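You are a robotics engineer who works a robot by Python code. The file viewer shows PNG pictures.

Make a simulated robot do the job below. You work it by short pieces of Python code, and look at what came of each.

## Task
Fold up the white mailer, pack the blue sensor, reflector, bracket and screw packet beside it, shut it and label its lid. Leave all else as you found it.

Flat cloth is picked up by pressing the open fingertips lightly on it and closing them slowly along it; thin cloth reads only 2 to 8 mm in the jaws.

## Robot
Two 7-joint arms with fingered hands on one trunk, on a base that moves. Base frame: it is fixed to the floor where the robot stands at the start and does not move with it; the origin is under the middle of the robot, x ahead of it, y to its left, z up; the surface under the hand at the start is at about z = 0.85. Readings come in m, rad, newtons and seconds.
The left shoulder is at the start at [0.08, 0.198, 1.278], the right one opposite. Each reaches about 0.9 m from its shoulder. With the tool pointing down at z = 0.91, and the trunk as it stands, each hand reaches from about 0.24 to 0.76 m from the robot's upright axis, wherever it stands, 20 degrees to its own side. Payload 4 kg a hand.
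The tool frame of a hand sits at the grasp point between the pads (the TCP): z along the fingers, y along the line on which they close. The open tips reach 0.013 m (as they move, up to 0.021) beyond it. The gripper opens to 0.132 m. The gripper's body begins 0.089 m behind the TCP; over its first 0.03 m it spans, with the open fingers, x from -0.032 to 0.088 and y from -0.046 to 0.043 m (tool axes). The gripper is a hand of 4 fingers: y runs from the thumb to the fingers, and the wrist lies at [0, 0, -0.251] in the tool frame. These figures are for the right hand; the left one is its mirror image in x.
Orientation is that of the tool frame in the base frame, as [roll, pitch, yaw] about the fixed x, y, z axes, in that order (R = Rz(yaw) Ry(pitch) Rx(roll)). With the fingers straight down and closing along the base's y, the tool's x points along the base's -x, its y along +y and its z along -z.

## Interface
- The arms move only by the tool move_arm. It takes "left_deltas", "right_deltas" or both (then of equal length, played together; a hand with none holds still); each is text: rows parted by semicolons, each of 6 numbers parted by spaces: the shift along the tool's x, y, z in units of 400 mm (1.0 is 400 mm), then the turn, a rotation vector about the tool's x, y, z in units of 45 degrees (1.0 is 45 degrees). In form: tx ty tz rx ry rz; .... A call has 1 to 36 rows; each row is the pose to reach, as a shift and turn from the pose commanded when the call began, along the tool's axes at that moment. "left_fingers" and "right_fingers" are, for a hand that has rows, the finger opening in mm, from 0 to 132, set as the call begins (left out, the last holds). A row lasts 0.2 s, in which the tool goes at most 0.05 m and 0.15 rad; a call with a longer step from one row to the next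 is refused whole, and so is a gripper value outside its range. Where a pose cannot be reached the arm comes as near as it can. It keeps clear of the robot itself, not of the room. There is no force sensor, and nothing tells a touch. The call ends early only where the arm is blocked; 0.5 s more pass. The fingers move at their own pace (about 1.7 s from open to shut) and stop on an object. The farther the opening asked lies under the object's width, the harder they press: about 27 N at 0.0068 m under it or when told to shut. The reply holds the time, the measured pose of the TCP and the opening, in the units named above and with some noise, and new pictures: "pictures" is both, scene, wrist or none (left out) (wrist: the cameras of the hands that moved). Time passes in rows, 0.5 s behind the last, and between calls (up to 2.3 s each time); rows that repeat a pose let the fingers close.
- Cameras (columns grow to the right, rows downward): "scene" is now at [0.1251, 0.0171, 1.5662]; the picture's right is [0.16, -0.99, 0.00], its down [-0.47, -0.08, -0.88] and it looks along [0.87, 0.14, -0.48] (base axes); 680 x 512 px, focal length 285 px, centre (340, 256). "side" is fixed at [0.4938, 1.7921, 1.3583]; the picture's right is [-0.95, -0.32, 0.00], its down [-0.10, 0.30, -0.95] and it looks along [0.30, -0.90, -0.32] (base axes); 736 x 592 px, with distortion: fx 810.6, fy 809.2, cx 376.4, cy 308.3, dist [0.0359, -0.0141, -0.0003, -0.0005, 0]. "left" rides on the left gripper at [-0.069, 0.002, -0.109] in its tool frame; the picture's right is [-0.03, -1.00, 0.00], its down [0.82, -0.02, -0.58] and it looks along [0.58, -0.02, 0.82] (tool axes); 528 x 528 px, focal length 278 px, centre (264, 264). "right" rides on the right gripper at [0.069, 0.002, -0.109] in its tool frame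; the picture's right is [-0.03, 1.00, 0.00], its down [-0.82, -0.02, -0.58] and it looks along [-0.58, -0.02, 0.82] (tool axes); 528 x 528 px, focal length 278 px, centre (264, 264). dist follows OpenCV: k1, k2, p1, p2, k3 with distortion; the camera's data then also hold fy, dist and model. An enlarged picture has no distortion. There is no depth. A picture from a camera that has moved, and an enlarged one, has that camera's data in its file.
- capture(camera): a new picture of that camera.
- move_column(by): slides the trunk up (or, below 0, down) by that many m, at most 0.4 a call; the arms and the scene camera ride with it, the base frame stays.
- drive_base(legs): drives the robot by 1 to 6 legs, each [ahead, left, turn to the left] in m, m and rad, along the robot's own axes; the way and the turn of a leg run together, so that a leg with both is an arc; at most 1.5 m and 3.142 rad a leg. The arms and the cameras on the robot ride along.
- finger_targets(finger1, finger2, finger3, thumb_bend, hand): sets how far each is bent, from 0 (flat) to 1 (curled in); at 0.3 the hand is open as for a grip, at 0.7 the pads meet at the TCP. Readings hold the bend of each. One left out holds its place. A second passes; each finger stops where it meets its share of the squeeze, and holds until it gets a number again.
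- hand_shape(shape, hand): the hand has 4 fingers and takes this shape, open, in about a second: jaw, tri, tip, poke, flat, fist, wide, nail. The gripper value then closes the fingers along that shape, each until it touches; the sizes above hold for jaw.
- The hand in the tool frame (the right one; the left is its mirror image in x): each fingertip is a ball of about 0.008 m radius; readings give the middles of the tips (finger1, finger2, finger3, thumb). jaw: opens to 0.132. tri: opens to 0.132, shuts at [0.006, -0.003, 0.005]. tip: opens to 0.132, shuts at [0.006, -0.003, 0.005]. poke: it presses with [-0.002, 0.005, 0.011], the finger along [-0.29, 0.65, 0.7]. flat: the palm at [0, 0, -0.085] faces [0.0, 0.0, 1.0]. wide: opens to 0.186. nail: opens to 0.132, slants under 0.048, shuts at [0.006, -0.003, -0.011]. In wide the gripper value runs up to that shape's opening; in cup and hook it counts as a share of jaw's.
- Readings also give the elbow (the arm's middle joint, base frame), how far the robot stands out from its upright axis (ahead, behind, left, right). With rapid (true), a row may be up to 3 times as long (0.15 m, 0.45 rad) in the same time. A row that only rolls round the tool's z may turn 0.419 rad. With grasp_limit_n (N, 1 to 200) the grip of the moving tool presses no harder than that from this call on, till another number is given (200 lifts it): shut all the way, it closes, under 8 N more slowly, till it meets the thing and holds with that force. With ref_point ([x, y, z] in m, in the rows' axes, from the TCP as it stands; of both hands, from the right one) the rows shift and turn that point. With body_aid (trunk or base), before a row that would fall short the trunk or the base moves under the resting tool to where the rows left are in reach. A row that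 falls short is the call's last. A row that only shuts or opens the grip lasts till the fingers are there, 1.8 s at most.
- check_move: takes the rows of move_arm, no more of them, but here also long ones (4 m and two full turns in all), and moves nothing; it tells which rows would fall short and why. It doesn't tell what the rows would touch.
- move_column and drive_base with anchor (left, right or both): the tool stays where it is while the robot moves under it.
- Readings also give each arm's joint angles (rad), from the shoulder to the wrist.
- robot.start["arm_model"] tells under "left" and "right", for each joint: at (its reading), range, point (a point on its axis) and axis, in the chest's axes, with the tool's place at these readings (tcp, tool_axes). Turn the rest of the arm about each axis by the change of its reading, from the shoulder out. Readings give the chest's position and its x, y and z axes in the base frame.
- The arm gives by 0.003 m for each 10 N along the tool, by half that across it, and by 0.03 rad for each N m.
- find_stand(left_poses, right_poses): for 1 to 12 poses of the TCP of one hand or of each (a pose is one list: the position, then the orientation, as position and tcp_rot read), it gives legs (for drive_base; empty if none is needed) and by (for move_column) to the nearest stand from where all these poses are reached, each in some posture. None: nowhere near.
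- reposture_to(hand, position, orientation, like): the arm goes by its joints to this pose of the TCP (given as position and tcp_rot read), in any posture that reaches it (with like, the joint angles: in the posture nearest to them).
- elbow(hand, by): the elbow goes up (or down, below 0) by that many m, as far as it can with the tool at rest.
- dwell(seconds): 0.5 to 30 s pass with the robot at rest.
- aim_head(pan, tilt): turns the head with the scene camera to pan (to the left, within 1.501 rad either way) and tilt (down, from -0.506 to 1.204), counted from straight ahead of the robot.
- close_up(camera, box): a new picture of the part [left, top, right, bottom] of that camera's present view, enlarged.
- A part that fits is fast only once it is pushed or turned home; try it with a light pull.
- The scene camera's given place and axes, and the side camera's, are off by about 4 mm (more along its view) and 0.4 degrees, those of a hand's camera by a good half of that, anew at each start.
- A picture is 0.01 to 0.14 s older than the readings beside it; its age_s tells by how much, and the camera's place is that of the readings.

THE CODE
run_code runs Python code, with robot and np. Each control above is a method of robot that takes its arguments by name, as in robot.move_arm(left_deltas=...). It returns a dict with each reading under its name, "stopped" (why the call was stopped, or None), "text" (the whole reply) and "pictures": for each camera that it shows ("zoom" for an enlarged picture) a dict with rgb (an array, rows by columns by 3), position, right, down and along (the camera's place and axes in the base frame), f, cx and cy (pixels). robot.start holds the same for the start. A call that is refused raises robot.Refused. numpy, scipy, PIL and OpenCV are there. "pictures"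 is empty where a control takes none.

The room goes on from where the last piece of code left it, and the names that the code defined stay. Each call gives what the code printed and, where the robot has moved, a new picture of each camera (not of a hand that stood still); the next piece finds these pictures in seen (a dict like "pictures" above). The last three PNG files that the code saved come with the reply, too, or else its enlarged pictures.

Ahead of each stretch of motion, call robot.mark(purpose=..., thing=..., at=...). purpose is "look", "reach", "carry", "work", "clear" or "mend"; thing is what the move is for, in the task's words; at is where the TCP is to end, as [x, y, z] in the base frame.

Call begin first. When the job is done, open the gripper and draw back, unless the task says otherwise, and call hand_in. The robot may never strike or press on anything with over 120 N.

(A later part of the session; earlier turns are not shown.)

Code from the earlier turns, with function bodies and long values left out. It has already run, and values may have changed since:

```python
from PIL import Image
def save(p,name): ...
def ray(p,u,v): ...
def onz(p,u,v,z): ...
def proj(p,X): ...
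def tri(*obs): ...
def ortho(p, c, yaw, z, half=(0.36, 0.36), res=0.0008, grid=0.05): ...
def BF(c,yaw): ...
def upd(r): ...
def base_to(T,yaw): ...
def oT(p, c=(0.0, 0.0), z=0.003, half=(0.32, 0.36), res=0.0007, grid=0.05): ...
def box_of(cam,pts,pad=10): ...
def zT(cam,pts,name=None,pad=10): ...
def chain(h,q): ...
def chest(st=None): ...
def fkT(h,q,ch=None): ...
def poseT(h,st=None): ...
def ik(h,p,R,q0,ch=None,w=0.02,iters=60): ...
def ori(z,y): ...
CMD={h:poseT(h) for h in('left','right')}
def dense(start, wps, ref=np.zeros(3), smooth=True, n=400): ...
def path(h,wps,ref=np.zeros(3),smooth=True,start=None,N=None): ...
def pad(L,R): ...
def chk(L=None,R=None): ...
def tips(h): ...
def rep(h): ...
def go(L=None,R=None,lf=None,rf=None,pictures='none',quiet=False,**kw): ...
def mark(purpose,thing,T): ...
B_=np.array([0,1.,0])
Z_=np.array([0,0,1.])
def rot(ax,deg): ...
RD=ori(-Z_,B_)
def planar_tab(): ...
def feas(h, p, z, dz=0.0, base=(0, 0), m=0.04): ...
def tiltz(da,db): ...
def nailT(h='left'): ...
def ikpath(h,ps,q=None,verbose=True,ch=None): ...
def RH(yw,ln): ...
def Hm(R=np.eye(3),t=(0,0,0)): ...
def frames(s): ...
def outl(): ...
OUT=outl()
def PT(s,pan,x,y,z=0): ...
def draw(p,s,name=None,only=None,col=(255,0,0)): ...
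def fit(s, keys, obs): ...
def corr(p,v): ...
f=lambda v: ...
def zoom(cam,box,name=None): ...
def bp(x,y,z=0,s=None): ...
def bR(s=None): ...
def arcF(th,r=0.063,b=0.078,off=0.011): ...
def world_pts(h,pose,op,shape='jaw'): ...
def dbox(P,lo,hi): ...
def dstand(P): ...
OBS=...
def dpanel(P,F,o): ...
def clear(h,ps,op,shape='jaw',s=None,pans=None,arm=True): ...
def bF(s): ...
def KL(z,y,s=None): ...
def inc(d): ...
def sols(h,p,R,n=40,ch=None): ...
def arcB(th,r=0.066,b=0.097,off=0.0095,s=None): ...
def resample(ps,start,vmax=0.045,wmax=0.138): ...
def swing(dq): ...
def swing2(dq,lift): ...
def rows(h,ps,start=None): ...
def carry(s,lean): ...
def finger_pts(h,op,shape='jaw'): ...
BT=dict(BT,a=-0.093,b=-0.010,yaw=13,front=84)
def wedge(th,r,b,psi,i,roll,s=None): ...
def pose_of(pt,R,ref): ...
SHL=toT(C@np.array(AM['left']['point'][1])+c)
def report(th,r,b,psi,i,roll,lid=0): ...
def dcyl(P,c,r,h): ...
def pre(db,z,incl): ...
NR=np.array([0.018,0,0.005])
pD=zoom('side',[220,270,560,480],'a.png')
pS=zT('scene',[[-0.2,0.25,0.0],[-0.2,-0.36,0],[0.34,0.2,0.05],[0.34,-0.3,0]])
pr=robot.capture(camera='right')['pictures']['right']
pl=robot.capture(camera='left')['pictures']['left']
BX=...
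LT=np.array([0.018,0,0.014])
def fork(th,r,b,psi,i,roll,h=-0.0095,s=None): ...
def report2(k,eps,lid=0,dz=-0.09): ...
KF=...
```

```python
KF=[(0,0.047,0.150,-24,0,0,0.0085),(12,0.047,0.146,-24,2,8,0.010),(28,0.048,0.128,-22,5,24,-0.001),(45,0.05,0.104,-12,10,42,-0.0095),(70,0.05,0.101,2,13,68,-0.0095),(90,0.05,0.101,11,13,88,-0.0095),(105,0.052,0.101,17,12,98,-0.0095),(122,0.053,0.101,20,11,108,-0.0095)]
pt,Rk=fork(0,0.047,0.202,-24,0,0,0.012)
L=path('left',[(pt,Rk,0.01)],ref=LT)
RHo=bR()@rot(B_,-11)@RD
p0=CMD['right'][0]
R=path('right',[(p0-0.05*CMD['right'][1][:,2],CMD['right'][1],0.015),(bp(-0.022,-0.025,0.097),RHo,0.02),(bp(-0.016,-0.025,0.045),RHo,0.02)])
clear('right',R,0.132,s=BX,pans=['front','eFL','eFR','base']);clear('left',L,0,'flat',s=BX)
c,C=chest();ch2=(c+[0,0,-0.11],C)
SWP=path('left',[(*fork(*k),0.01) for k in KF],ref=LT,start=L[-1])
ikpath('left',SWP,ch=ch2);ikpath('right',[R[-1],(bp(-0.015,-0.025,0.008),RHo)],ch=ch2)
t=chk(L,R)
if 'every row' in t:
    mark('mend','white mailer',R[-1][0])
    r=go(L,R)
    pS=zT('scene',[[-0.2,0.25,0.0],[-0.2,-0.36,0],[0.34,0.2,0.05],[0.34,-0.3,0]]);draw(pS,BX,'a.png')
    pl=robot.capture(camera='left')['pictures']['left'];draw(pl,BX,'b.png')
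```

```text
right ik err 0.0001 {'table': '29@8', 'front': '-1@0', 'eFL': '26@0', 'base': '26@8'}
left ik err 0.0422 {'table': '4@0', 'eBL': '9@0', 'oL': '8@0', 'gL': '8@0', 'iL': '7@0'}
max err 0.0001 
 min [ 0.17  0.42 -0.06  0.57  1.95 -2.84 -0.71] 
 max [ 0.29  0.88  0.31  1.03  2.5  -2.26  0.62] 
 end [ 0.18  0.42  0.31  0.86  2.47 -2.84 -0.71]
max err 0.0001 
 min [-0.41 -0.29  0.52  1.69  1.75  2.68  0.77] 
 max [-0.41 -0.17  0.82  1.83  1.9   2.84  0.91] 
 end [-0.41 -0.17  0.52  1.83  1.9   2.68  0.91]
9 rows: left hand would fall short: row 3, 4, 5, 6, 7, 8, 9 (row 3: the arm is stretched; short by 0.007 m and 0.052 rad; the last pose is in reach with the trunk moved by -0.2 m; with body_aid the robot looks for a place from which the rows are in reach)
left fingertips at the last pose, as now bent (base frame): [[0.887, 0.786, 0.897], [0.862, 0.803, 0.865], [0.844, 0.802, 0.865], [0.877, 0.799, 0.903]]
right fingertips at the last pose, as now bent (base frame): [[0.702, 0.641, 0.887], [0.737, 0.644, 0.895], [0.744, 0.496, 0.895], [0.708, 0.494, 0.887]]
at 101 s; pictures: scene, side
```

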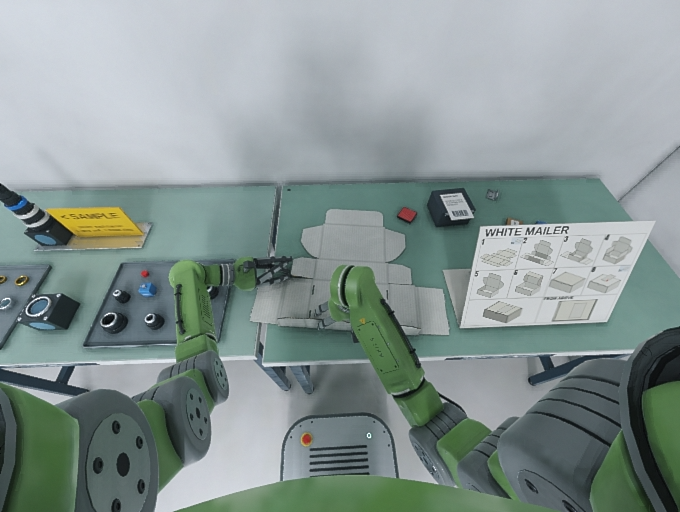

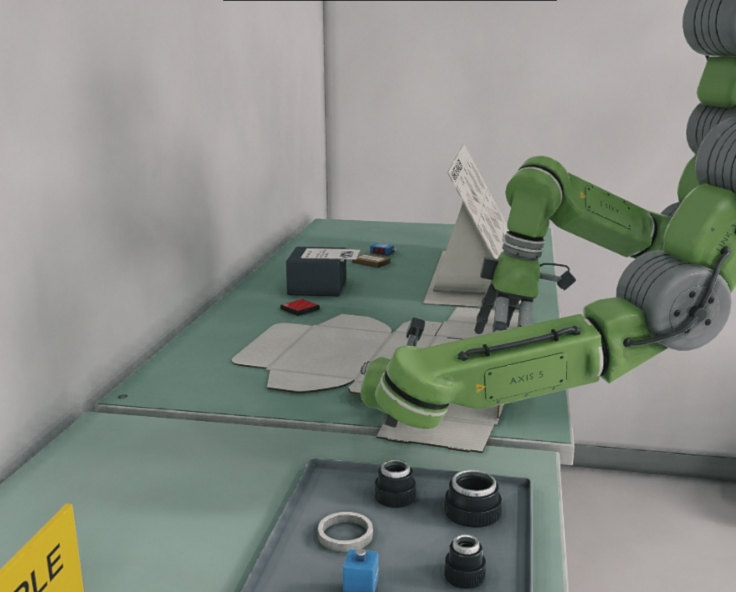

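```python
F3=np.array([0.0184,-0.009,0.014])
Rc=CMD['left'][1];ax=np.cross(Rc[:,2],Z_);Rp=rot(ax,-11)@Rc;print(Rp[:,2])
e0=bp(0.0725+0.011,0.228,0)
L=path('left',[(e0+[0.002,-0.003,0.014],Rp,0.015),(e0+[0,0,0.0078],Rp,0.004)],ref=F3)
L2=path('left',[(e0+[-0.012,0.002,0.0078],Rp,0.006),(e0+[-0.092,0.012,0.0078],Rp,0.013),(e0+[-0.10,0.012,0.0078],Rp,0.006)],ref=F3,start=L[-1])
RHo=rot(Z_,8)@rot(B_,-11)@RD
p0=CMD['right'][0]
R=path('right',[(p0-0.03*CMD['right'][1][:,2],CMD['right'][1],0.012),(p0-0.062*CMD['right'][1][:,2]+[0,-0.02,0],RHo,0.016)])
print(len(L),len(R),e0)
clear('left',L+L2,0,'flat',s=BX,pans=['eBL']);t=chk(L+L2,R)
if 'every row' in t:
    mark('mend','white mailer',L2[-1][0])
    r=go(L+L2,R)
    pS=zT('scene',[[-0.25,0.28,0.0],[-0.25,-0.38,0],[0.34,0.2,0.05],[0.34,-0.3,0]]);Image.fromarray(oT(pS,(0.03,-0.05),half=(0.28,0.34))).save('b.png');save(pS,'c.png')
```

```text
[ 0.2374 -0.7743 -0.5866]
4 5 [0.0502 0.1649 0.    ]
left ik err 0.0002 {'table': '1@3', 'eBL': '19@0'}
14 rows: every row is in reach
left fingertips at the last pose, as now bent (base frame): [[0.749, 0.806, 0.897], [0.728, 0.826, 0.864], [0.711, 0.822, 0.86], [0.736, 0.815, 0.903]]
right fingertips at the last pose, as now bent (base frame): [[0.647, 0.644, 0.949], [0.68, 0.655, 0.957], [0.724, 0.514, 0.957], [0.69, 0.503, 0.949]]
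TEXT ["left joints allow a turn about the tool's z of: [3.316, -2.618]", "right joints allow a turn about the tool's z of: [2.443, -4.189]"]
left at [-0.0491  0.1748  0.0341] err mm [-1.606  -2.2378  1.5959] rot err [-0.0022 -0.0041  0.0019] open 0.0 
 q [0.499, -0.017, 0.159, 1.48, 1.717, -2.194, 0.347] elbow [-0.3844  0.2224  0.2028] 
 tips tool [[-0.0178, 0.0335, 0.0166], [0.0177, 0.0094, 0.0144], [0.0186, -0.0096, 0.0135], [-0.0183, 0.0239, 0.0022]] 
 tips T [[-16.0, 153.7, 47.3], [-33.7, 175.5, 14.8], [-52.0, 175.1, 9.4], [-28.7, 163.7, 53.4]]
right at [-0.1167 -0.0606  0.1062] err mm [-1.4727 -2.4078 -0.6609] rot err [0.0025 0.0003 0.0034] open 0.1316 
 q [-0.461, -0.246, 0.422, 2.002, 1.981, 2.642, 0.756] elbow [-0.4079 -0.1872  0.2085] 
 tips tool [[0.0185, 0.0742, 0.0052], [-0.0176, 0.0743, 0.0043], [-0.018, -0.073, 0.0054], [0.0177, -0.0747, 0.0061]] 
 tips T [[-144.2, 10.5, 97.8], [-109.3, 15.6, 105.5], [-87.7, -130.1, 104.1], [-122.1, -136.8, 96.6]]
at 104 s; pictures: scene, right, left, side, b.png, c.png
```

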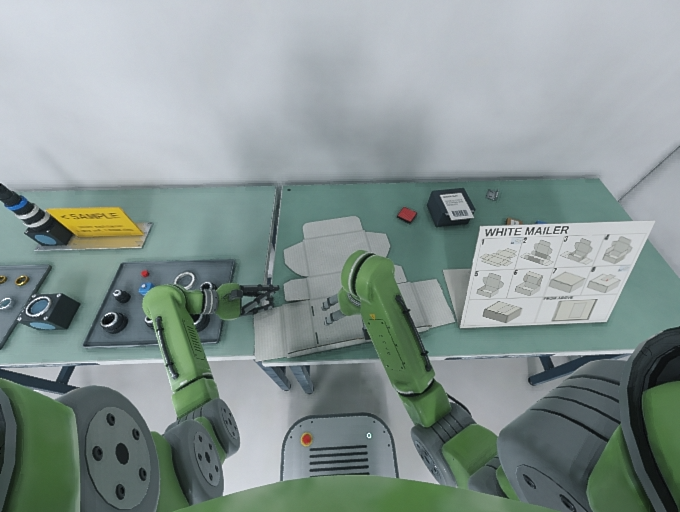

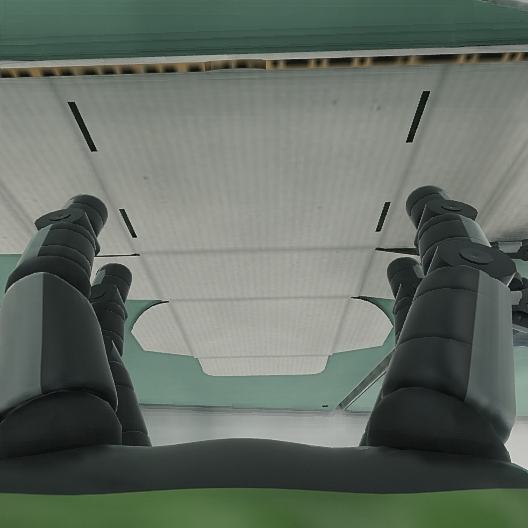

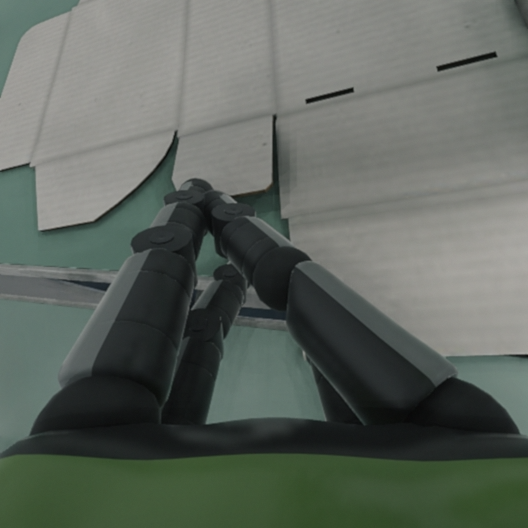

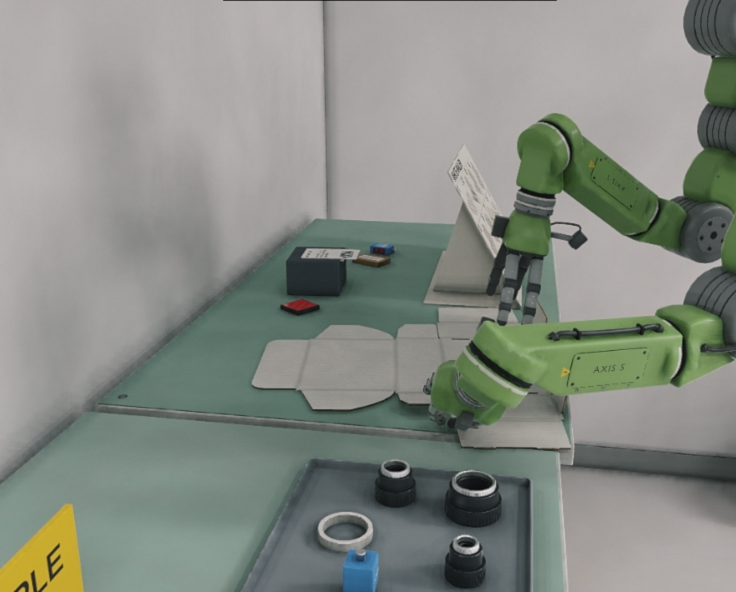

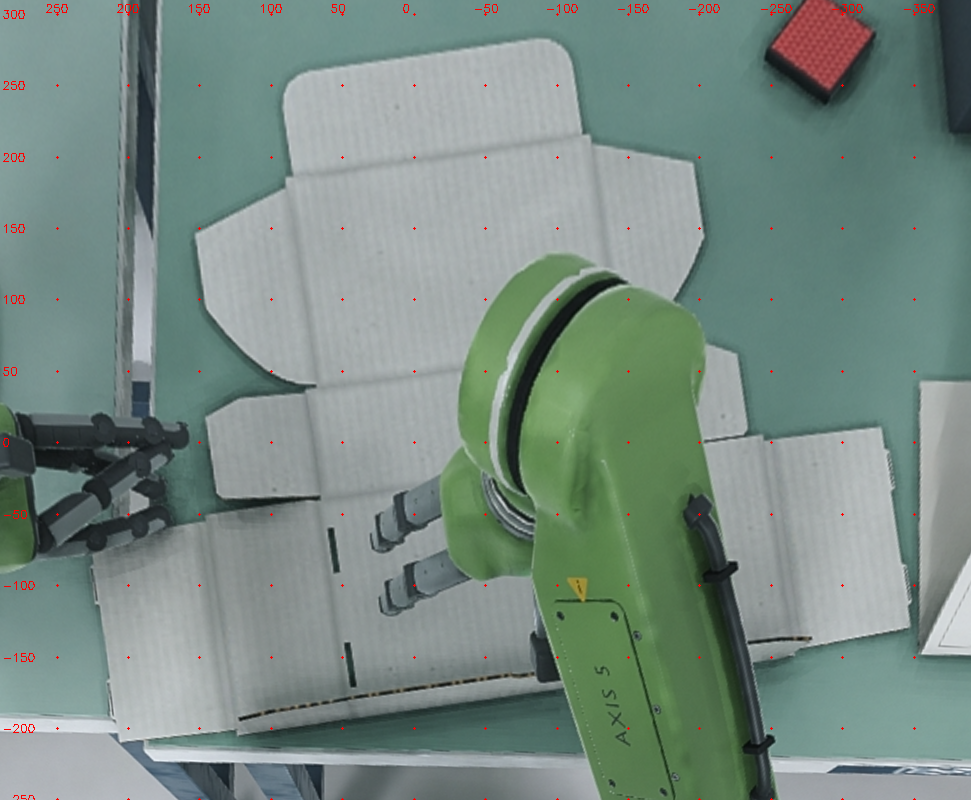

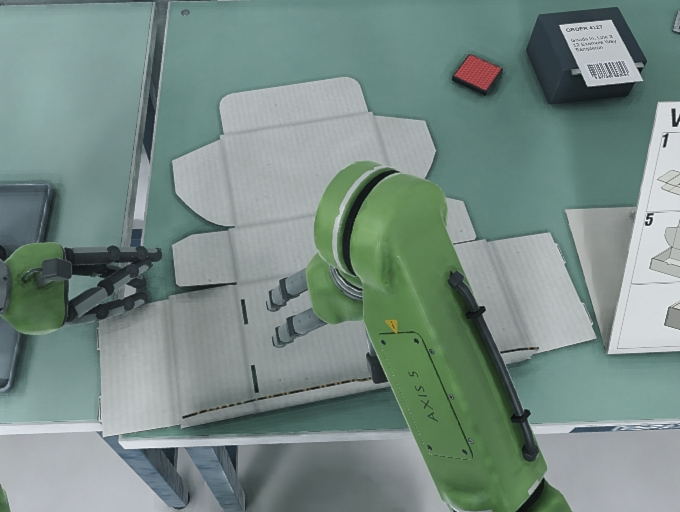

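```python
pl=robot.capture(camera='left')['pictures']['left'];pr=robot.capture(camera='right')['pictures']['right']
BX=fit(dict(BX,a=-0.1,b=-0.06,yaw=8),['a','b','yaw','front','eBL'],[(pS,244,311,'base',.0405,.1118),(pS,255,378,'base',-.0405,.1118),(pS,103,433,'iL',.078,.0705),(pS,173,160,'fL',.07,-.118),(pS,426,122,'fR',.07,.118),(pS,595,338,'iR',.078,-.0705),(pS,550,233,'iR',.078,.0705),(pS,183,415,'eFL',.0723,.058,0),(pS,179,286,'eBL',.069,-.003),(pS,191,235,'eBL',.048,-.071),(pS,538,349,'eFR',.0723,-.058,0),(pl,268,190,'eBL',.069,-.003)])
draw(pS,BX,'a.png');draw(pr,BX,'b.png');draw(pl,BX,'c.png')
for k,e in zip(KF,(30,38,36,15,8,0,-2,-3)):report2(k,e,lid=0 if k[0]<110 else 107-k[0],dz=0)
```

```text
{'a': -0.0985, 'b': -0.0602, 'yaw': 7.8838, 'front': 81.8895, 'eBL': 11.3704} res mm [1.3 1.5 2.7 1.  2.  2.4 1.2 1.9 0.8 1.1 1.4 2.7]
(0, 0.047, 0.15, -24, 0, 0, 0.0085) 30 reach 0.584 n 17 {'table': 2, 'eBLU': 12, 'eBLL': 0}
(12, 0.047, 0.146, -24, 2, 8, 0.01) 38 reach 0.563 n 18 {'table': 13, 'eBLU': 5, 'eBLL': 1}
(28, 0.048, 0.128, -22, 5, 24, -0.001) 36 reach 0.553 n 20 {'table': 13, 'eBLU': 3, 'eBLL': -1, 'backL': 4}
(45, 0.05, 0.104, -12, 10, 42, -0.0095) 15 reach 0.578 n 16 {'eBLU': 14, 'eBLL': -3, 'backU': 14, 'backL': -3, 'fLL': 1, 'lidU': 14, 'lidL': 6}
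(70, 0.05, 0.101, 2, 13, 68, -0.0095) 8 reach 0.595 n 15 {'lens': 12, 'eBLU': 2, 'eBLL': -1, 'backL': -1, 'fLU': 13, 'fLL': 3, 'lidL': 6}
(90, 0.05, 0.101, 11, 13, 88, -0.0095) 0 reach 0.593 n 15 {'eBLU': 0, 'eBLL': 1, 'backU': 13, 'backL': 0, 'fLU': 7, 'fLL': 7, 'lidU': 14, 'lidL': 7}
(105, 0.052, 0.101, 17, 12, 98, -0.0095) -2 reach 0.582 n 17 {'eBLU': -4, 'eBLL': 1, 'backU': 10, 'backL': -1, 'fLU': -2, 'fLL': 9, 'lidU': 9, 'lidL': 8}
(122, 0.053, 0.101, 20, 11, 108, -0.0095) -3 reach 0.556 n 20 {'eBLU': -6, 'eBLL': 1, 'backU': 7, 'backL': -1, 'fLU': -5, 'fLL': 10, 'lidU': 8, 'lidL': 9}
at 104 s; pictures: a.png, b.png, c.png
```

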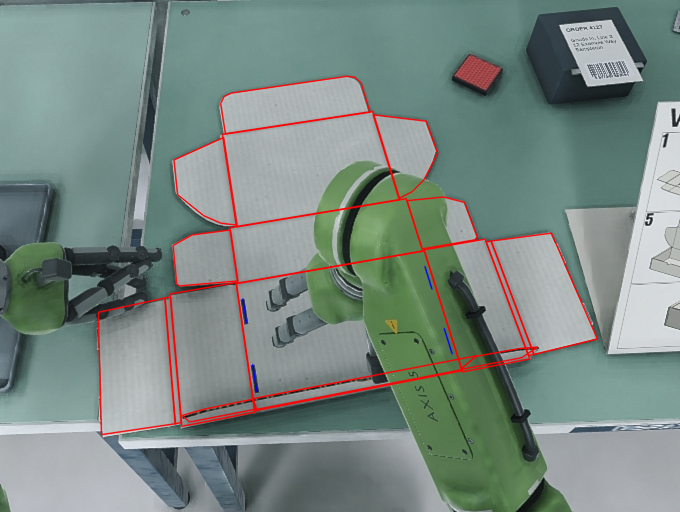

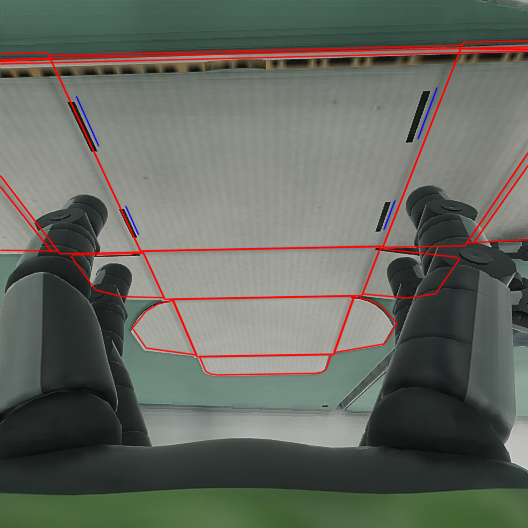

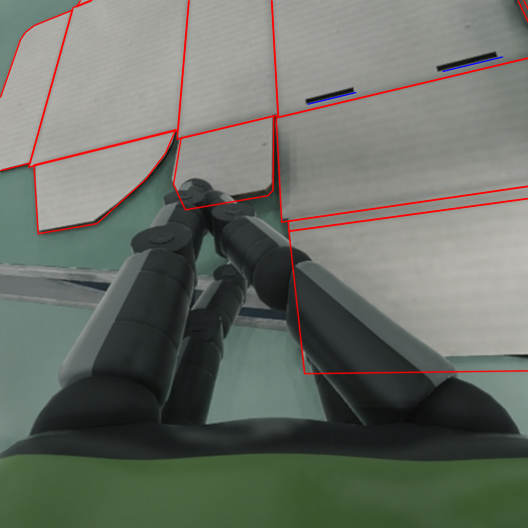

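```python
BX.update(front=83,eBL=13)
pt,Rk=fork(0,0.045,0.203,-24,0,0,0.0065)
p0=CMD['left'][0]+CMD['left'][1]@LT
L=path('left',[(p0+[0.02,0.002,0.006],rot(Z_,-3)@CMD['left'][1],0.012),(pt,Rk,0.012)],ref=LT)
RHo=bR()@rot(B_,-11)@RD
R=path('right',[(bp(-0.031,-0.02,0.05),RHo,0.025),(bp(-0.031,-0.02,0.016),RHo,0.012),(bp(-0.031,-0.02,0.001),RHo,0.004)],ref=NR)
clear('right',R,0.132,s=BX,pans=['front','eFL','eFR']);clear('left',L,0,'flat',s=BX);t=chk(L,R)
if 'every row' in t:
    mark('reach','white mailer',L[-1][0])
    r=go(L,R)
    pl=zoom('left',[100,90,380,370]);draw(pl,BX,'b.png');zT('side',[[0.06,0.1,0],[-0.06,0.15,0.06]],'a.png',pad=20)
```

```text
right ik err 0.0001 {'table': '-7@8', 'front': '13@8'}
left ik err 0.0001 {'table': '1@4', 'tray': '18@4', 'lens': '27@4', 'eBL': '11@4', 'oL': '28@4', 'gL': '25@0', 'iL': '11@0'}
9 rows: every row is in reach
left fingertips at the last pose, as now bent (base frame): [[0.795, 0.804, 0.892], [0.766, 0.813, 0.86], [0.749, 0.807, 0.86], [0.782, 0.814, 0.898]]
right fingertips at the last pose, as now bent (base frame): [[0.655, 0.622, 0.853], [0.689, 0.632, 0.86], [0.733, 0.491, 0.859], [0.699, 0.481, 0.852]]
TEXT ["left joints allow a turn about the tool's z of: [3.491, -2.793]", "right joints allow a turn about the tool's z of: [1.92, -4.189]"]
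left at [-0.0098  0.1612  0.032 ] err mm [-3.1554 -1.8215  1.3619] rot err [-0.0002  0.001   0.0002] open 0.0 
 q [0.463, 0.291, 0.068, 1.025, 1.885, -2.231, 0.49] elbow [-0.3019  0.2553  0.2274] 
 tips tool [[-0.0178, 0.0335, 0.0166], [0.0177, 0.0094, 0.0144], [0.0181, -0.0105, 0.0143], [-0.0183, 0.0239, 0.0022]] 
 tips T [[26.5, 143.6, 41.5], [0.3, 156.6, 10.0], [-19.4, 154.1, 9.7], [15.2, 155.1, 47.8]]
right at [-0.1119 -0.0846  0.017 ] err mm [-1.9968 -2.5972  7.6573] rot err [0.0032 0.0025 0.0006] open 0.1315 
 q [-0.379, -0.201, 0.14, 1.972, 2.36, 2.138, 1.061] elbow [-0.4381 -0.2004  0.1959] 
 tips tool [[0.0185, 0.0742, 0.0052], [-0.0176, 0.0743, 0.0043], [-0.018, -0.073, 0.0054], [0.0182, -0.0751, 0.0054]] 
 tips T [[-139.2, -13.4, 8.7], [-104.2, -8.5, 16.4], [-83.3, -154.3, 14.8], [-118.3, -161.2, 8.0]]
at 107 s; pictures: scene, right, left, side, b.png, a.png
```

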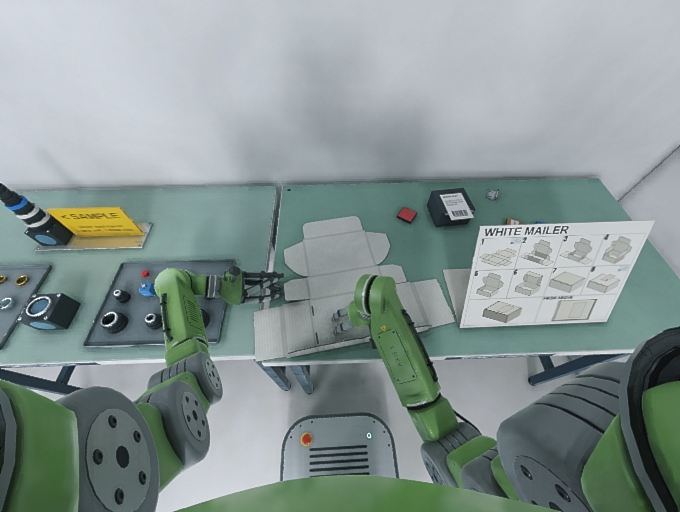

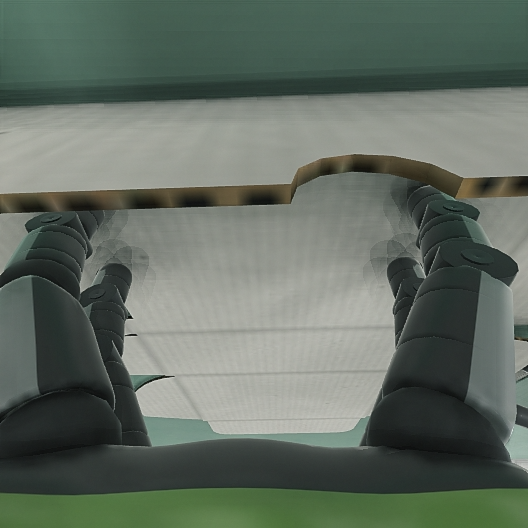

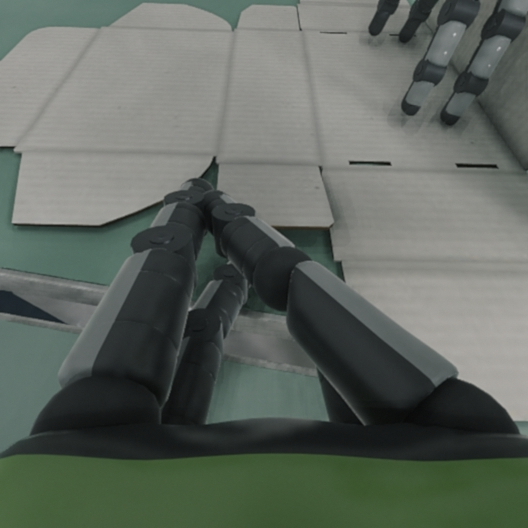

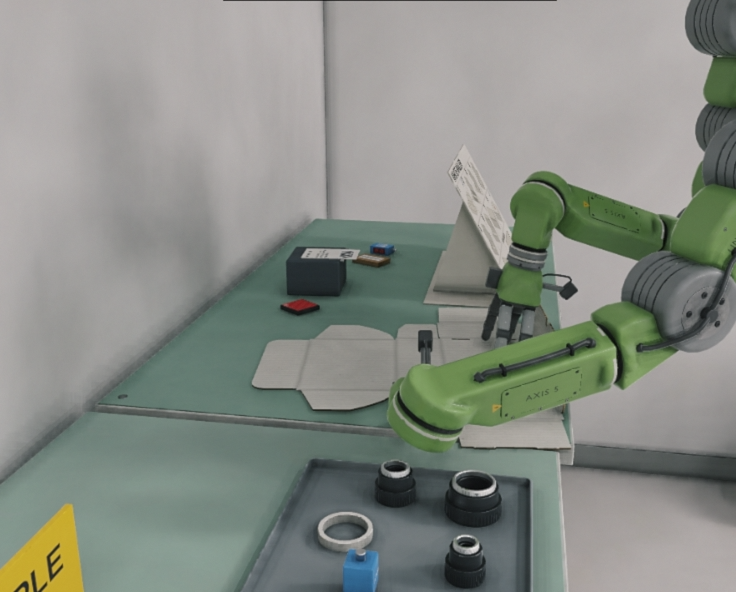

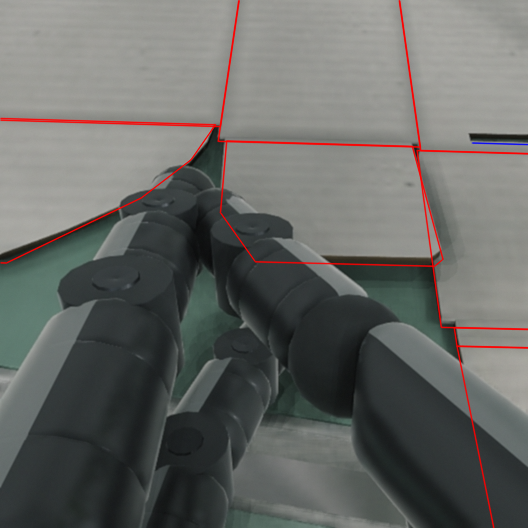

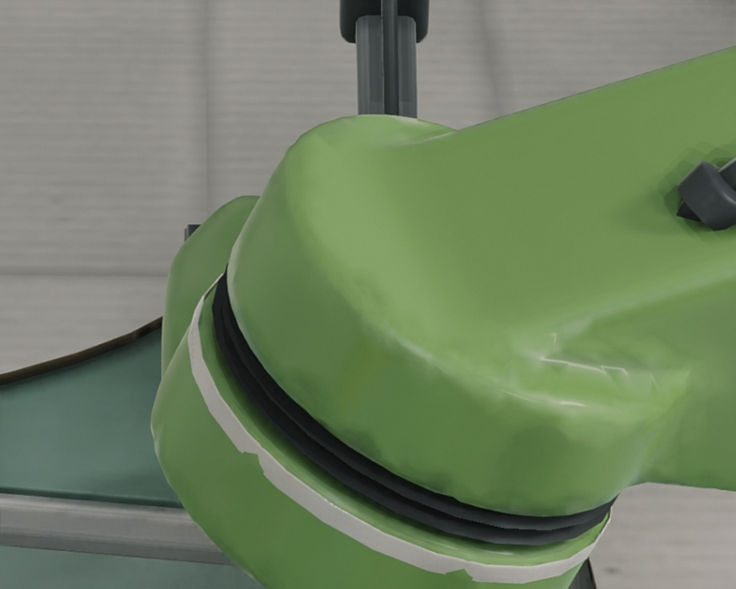

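```python
KF=[(0,0.047,0.180,-24,0,0,0.0055),(0,0.048,0.150,-24,0,0,0.007),(12,0.048,0.146,-24,2,8,0.010),(28,0.049,0.128,-22,5,24,-0.001),(45,0.051,0.104,-12,10,42,-0.0095),(70,0.051,0.101,2,13,68,-0.0095),(90,0.051,0.101,11,13,88,-0.0095),(105,0.052,0.101,17,12,98,-0.0095),(122,0.053,0.101,20,11,108,-0.0095)]
L=path('left',[(*fork(*k),0.008) for k in KF[:4]],ref=LT)
clear('left',L,0,'flat');t=chk(L)
def look(names=('a.png','b.png','c.png'),s=None,only=None,top=0.2):
    global pS,pD,pl
    s=s or BX
    pS=zT('scene',[bp(x,y,z) for x in(-0.12,0.2) for y in(-0.29,0.29) for z in(0,)]+[bp(0.1,0,top)]);pD=zT('side',[bp(x,y,z) for x in(-0.13,0.25) for y in(-0.2,0.25) for z in(0,top)])
    draw(pS,s,names[0],only);draw(pD,s,names[1],only)
if 'every row' in t:
    mark('work','white mailer',L[-1][0])
    r=go(L);look(s=dict(BX,back=25,eBL=38))
```

```text
left ik err 0.0001 {'table': '0@2', 'tray': '20@0', 'lens': '29@0'}
11 rows: every row is in reach
left fingertips at the last pose, as now bent (base frame): [[0.801, 0.725, 0.918], [0.787, 0.74, 0.879], [0.77, 0.736, 0.871], [0.786, 0.736, 0.92]]
TEXT ["left joints allow a turn about the tool's z of: [2.967, -2.967]"]
left at [-0.0046  0.0924  0.0468] err mm [1.6603 4.4041 2.4658] rot err [ 0.0125 -0.0007  0.0104] open 0.0 
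 q [0.321, 0.087, 0.101, 1.295, 1.805, -1.936, 0.068] elbow [-0.3528  0.2204  0.2063] 
 tips tool [[-0.0177, 0.0352, 0.0156], [0.0181, 0.0073, 0.0145], [0.0178, -0.009, 0.0133], [-0.0192, 0.0255, 0.0007]] 
 tips T [[25.3, 73.1, 69.9], [11.7, 88.0, 29.2], [-3.6, 87.8, 23.3], [12.3, 85.1, 72.9]]
at 110 s; pictures: scene, left, side, a.png, b.png
```

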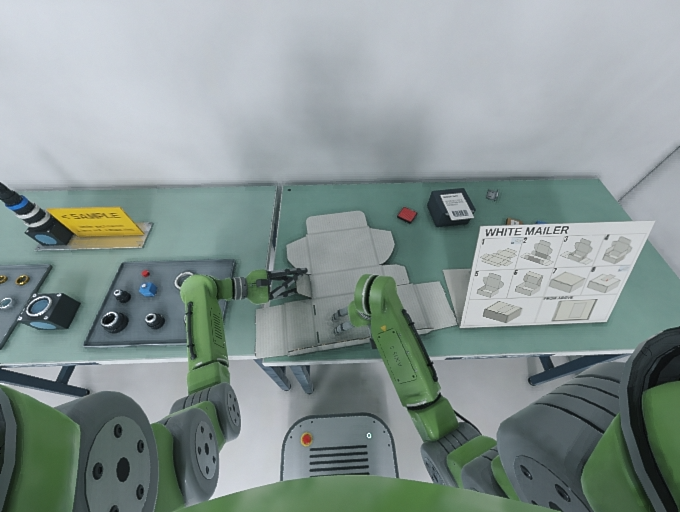

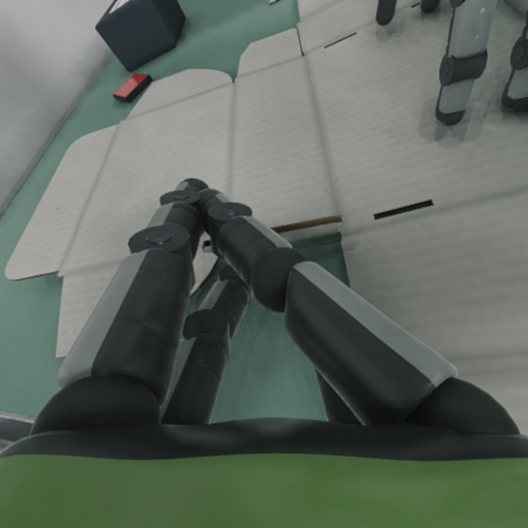

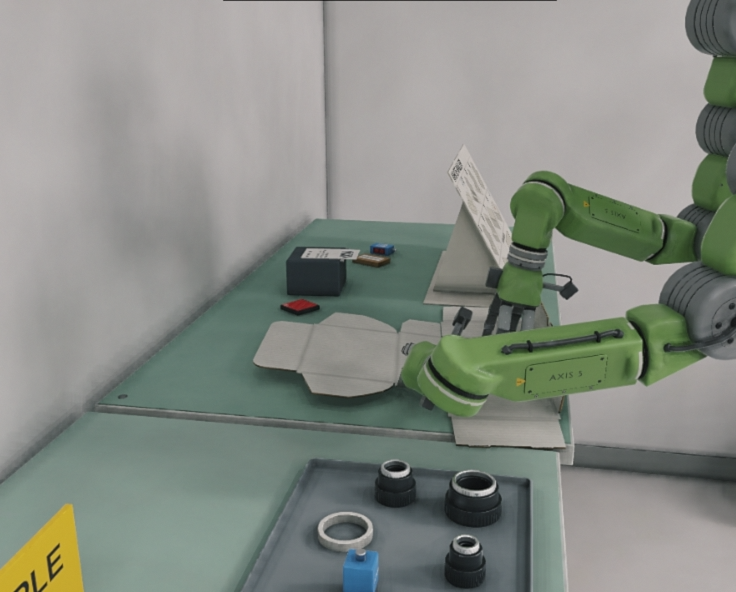

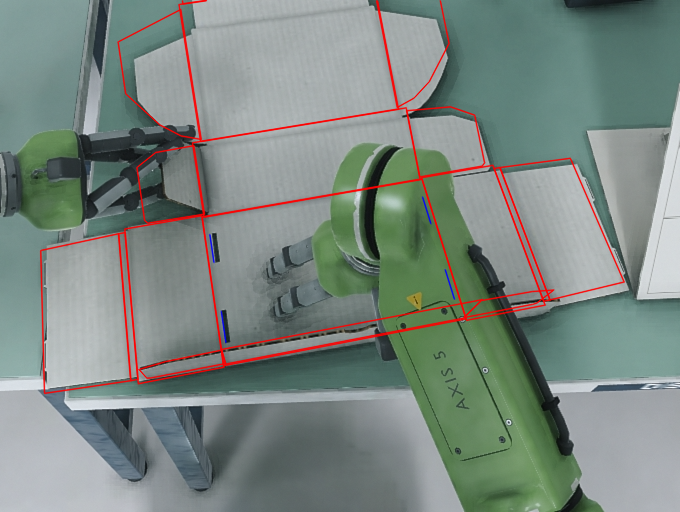

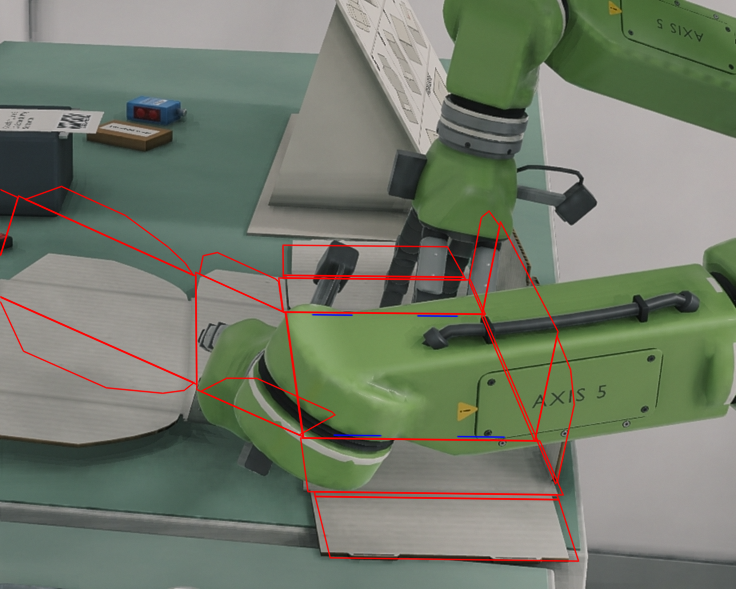

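```python
BX=fit(dict(BX,back=10,eBL=60),['a','b','yaw','back','eBL'],[(pS,215,247,'base',.0405,.1118),(pS,225,326,'base',-.0405,.1118),(pS,46,386,'iL',.078,.0705),(pS,44,246,'iL',.078,-.0705),(pS,135,61,'fL',.07,-.118),(pS,434,16,'fR',.07,.118),(pS,626,289,'iR',.078,-.0705),(pS,575,163,'iR',.078,.0705),(pS,167,207,'eBL',.069,-.003),(pD,322,555,'iL',.078,-.0705),(pD,570,558,'iL',.078,.0705),(pD,73,442,'fL',.07,-.062)])
draw(pS,BX,'a.png')
def relB(X,s=None):
    s=s or BX;return (np.asarray(X)-[s['a'],s['b'],0])@bR(s)
print(relB(tips('left')))
def forkp(pol,r,b,th,psi,i,roll):return fork(pol,r,b,psi,i,roll,0)[0],fork(th,r,b,psi,i,roll)[1]
KG=[(40,0.048,0.135,32,-17,7,30),(55,0.048,0.130,52,-8,11,50),(65,0.049,0.117,72,0,12,69),(71,0.051,0.102,82,7,12,80)]
L=path('left',[(*forkp(*k),0.006) for k in KG],ref=LT);clear('left',L,0,'flat');t=chk(L)
```

```text
{'a': -0.0997, 'b': -0.0631, 'yaw': 6.7136, 'back': 7.4528, 'eBL': 55.4113} res mm [0.4 0.8 2.1 0.7 4.6 1.7 2.2 1.2 7.5 0.8 0.9 6.9]
[[0.1401 0.1207 0.0699]
 [0.1283 0.137  0.0292]
 [0.1131 0.1386 0.0233]
 [0.1286 0.134  0.0729]]
left ik err 0.0 {'table': '18@0', 'tray': '27@9', 'lens': '9@8'}
10 rows: every row is in reach
left fingertips at the last pose, as now bent (base frame): [[0.736, 0.687, 0.943], [0.764, 0.7, 0.909], [0.76, 0.702, 0.893], [0.731, 0.703, 0.936]]
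at 110 s; pictures: scene, side, a.png
```

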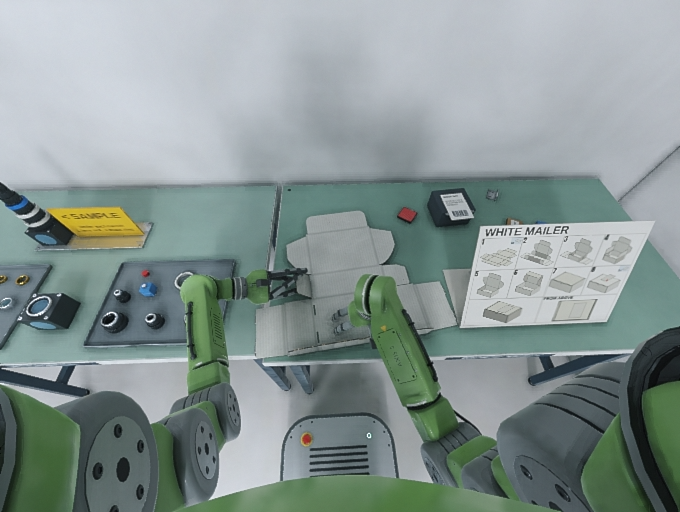

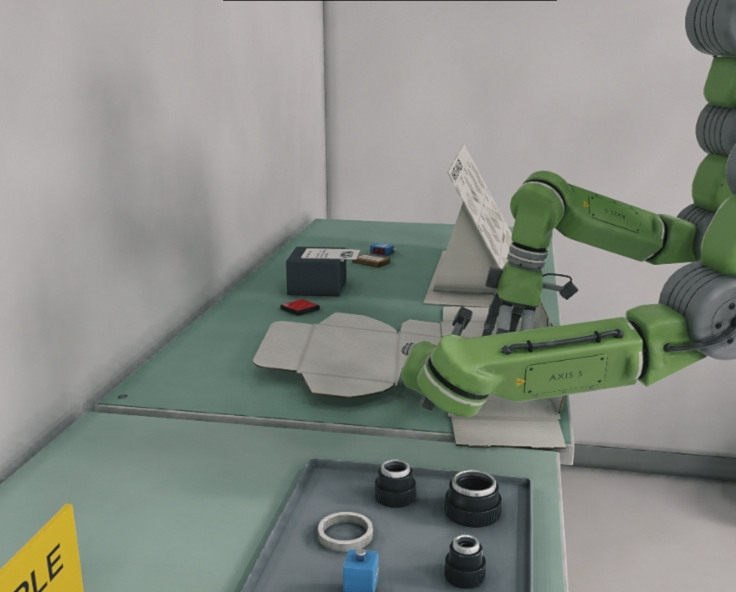

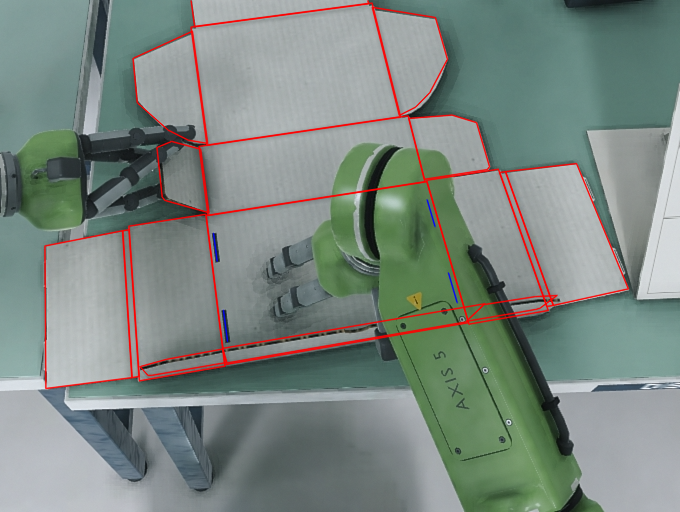

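```python
KG=[(42,0.044,0.135,30,-18,6,38),(56,0.043,0.131,50,-10,10,56)]
L=path('left',[(*forkp(*k),0.005) for k in KG],ref=LT);clear('left',L,0,'flat');t=chk(L)
if 'every row' in t:
    r=go(L);look(s=dict(BX,back=45,eBL=40));print(relB(tips('left')))
```

```text
left ik err 0.0 {'table': '15@0', 'lens': '13@4'}
5 rows: every row is in reach
left fingertips at the last pose, as now bent (base frame): [[0.756, 0.714, 0.937], [0.766, 0.73, 0.896], [0.756, 0.731, 0.882], [0.745, 0.728, 0.933]]
TEXT ["left joints allow a turn about the tool's z of: [2.443, -3.491]"]
left at [-0.029   0.0912  0.054 ] err mm [2.6226 3.4274 3.4508] rot err [ 0.0049 -0.0113  0.0191] open 0.0 
 q [0.361, 0.147, 0.042, 1.203, 2.016, -2.121, -0.501] elbow [-0.3455  0.2305  0.208 ] 
 tips tool [[-0.0182, 0.0336, 0.0167], [0.0184, 0.007, 0.0133], [0.0178, -0.009, 0.0133], [-0.0199, 0.0251, 0.0003]] 
 tips T [[-22.3, 66.4, 86.9], [-8.0, 82.5, 46.9], [-17.5, 84.3, 34.1], [-31.1, 82.6, 84.8]]
[[0.092  0.1195 0.0869]
 [0.1081 0.1339 0.0469]
 [0.0989 0.1367 0.0341]
 [0.0852 0.1367 0.0848]]
at 112 s; pictures: scene, left, side, a.png, b.png
```

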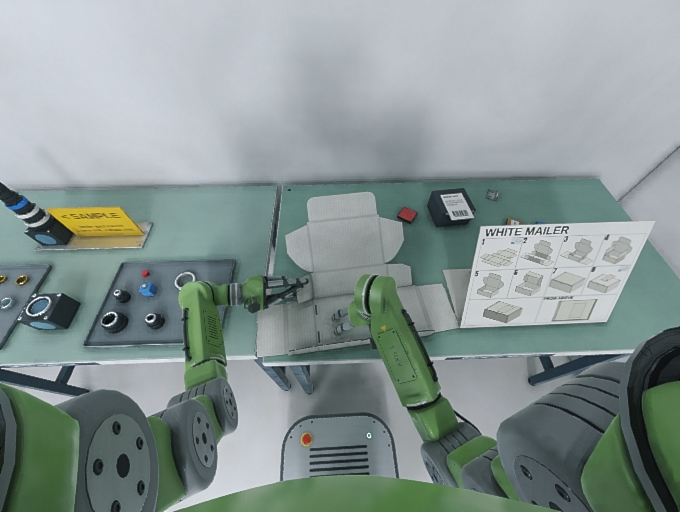

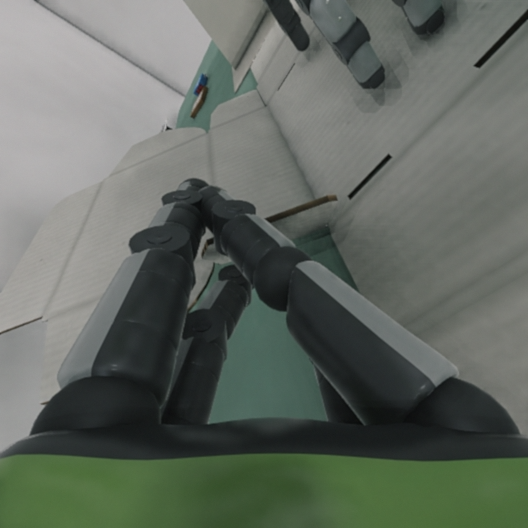

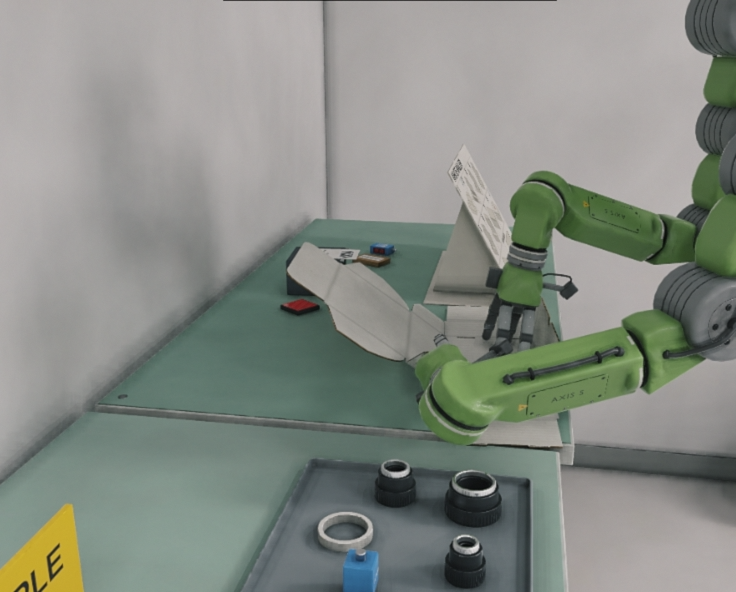

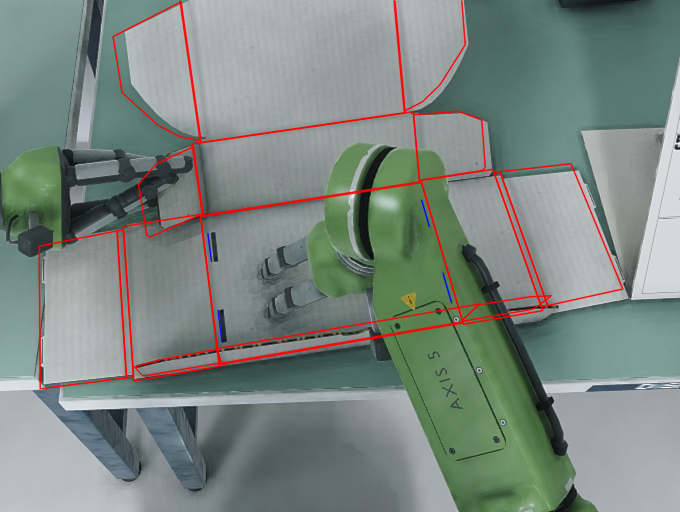

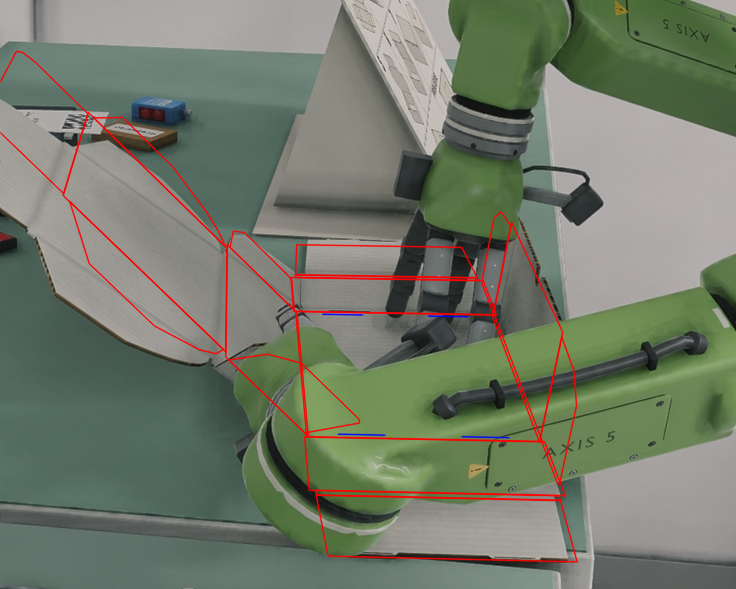

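```python
BX=fit(dict(BX,back=35,eBL=58),['a','b','yaw','back','eBL'],[(pS,215,247,'base',.0405,.1118),(pS,223,326,'base',-.0405,.1118),(pS,44,383,'iL',.078,.0705),(pS,44,243,'iL',.078,-.0705),(pS,628,296,'iR',.078,-.0705),(pS,578,170,'iR',.078,.0705),(pS,162,227,'eBL',.069,-.003),(pD,319,553,'iL',.078,-.0705),(pD,567,557,'iL',.078,.0705),(pD,54,296,'fL',.07,-.118),(pD,125,339,'fL',.07,-.062)])
KG=[(67,0.044,0.134,58,-3,11,63),(74,0.045,0.133,74,4,12,75),(80,0.046,0.126,85,13,12,85),(79,0.048,0.112,90,13,12,89),(79,0.05,0.101,90,12,12,89)]
L=path('left',[(*forkp(*k),0.006) for k in KG],ref=LT);clear('left',L,0,'flat');t=chk(L)
if 'every row' in t:
    r=go(L);look(s=dict(BX,back=88,eBL=0),top=0.3);print(relB(tips('left')))
```

```text
{'a': -0.1014, 'b': -0.0677, 'yaw': 5.4436, 'back': 35.8469, 'eBL': 49.4489} res mm [1.4 1.5 1.1 2.2 0.6 1.  0.3 1.6 1.5 1.4 4.5]
left ik err 0.0002 {'table': '18@0', 'tray': '21@3', 'lens': '-4@3'}
9 rows: every row is in reach
left fingertips at the last pose, as now bent (base frame): [[0.724, 0.681, 0.937], [0.758, 0.691, 0.909], [0.757, 0.694, 0.894], [0.721, 0.697, 0.932]]
TEXT ["left joints allow a turn about the tool's z of: [1.92, -4.363]"]
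left at [-0.0424  0.0559  0.055 ] err mm [-0.9283 -0.6596 -0.0135] rot err [ 0.0025  0.0044 -0.0018] open 0.0 
 q [0.246, 0.356, -0.03, 0.967, 2.14, -2.36, -0.986] elbow [-0.2865  0.2331  0.2264] 
 tips tool [[-0.0182, 0.0336, 0.0167], [0.0182, 0.0087, 0.0138], [0.0179, -0.009, 0.0139], [-0.0189, 0.0248, 0.0016]] 
 tips T [[-61.1, 34.5, 85.6], [-25.7, 38.7, 59.5], [-26.7, 42.4, 42.2], [-60.4, 51.1, 80.1]]
[[0.0499 0.0979 0.0856]
 [0.0855 0.0987 0.0595]
 [0.0848 0.1025 0.0422]
 [0.0522 0.1144 0.0801]]
at 115 s; pictures: scene, left, side, a.png, b.png
```

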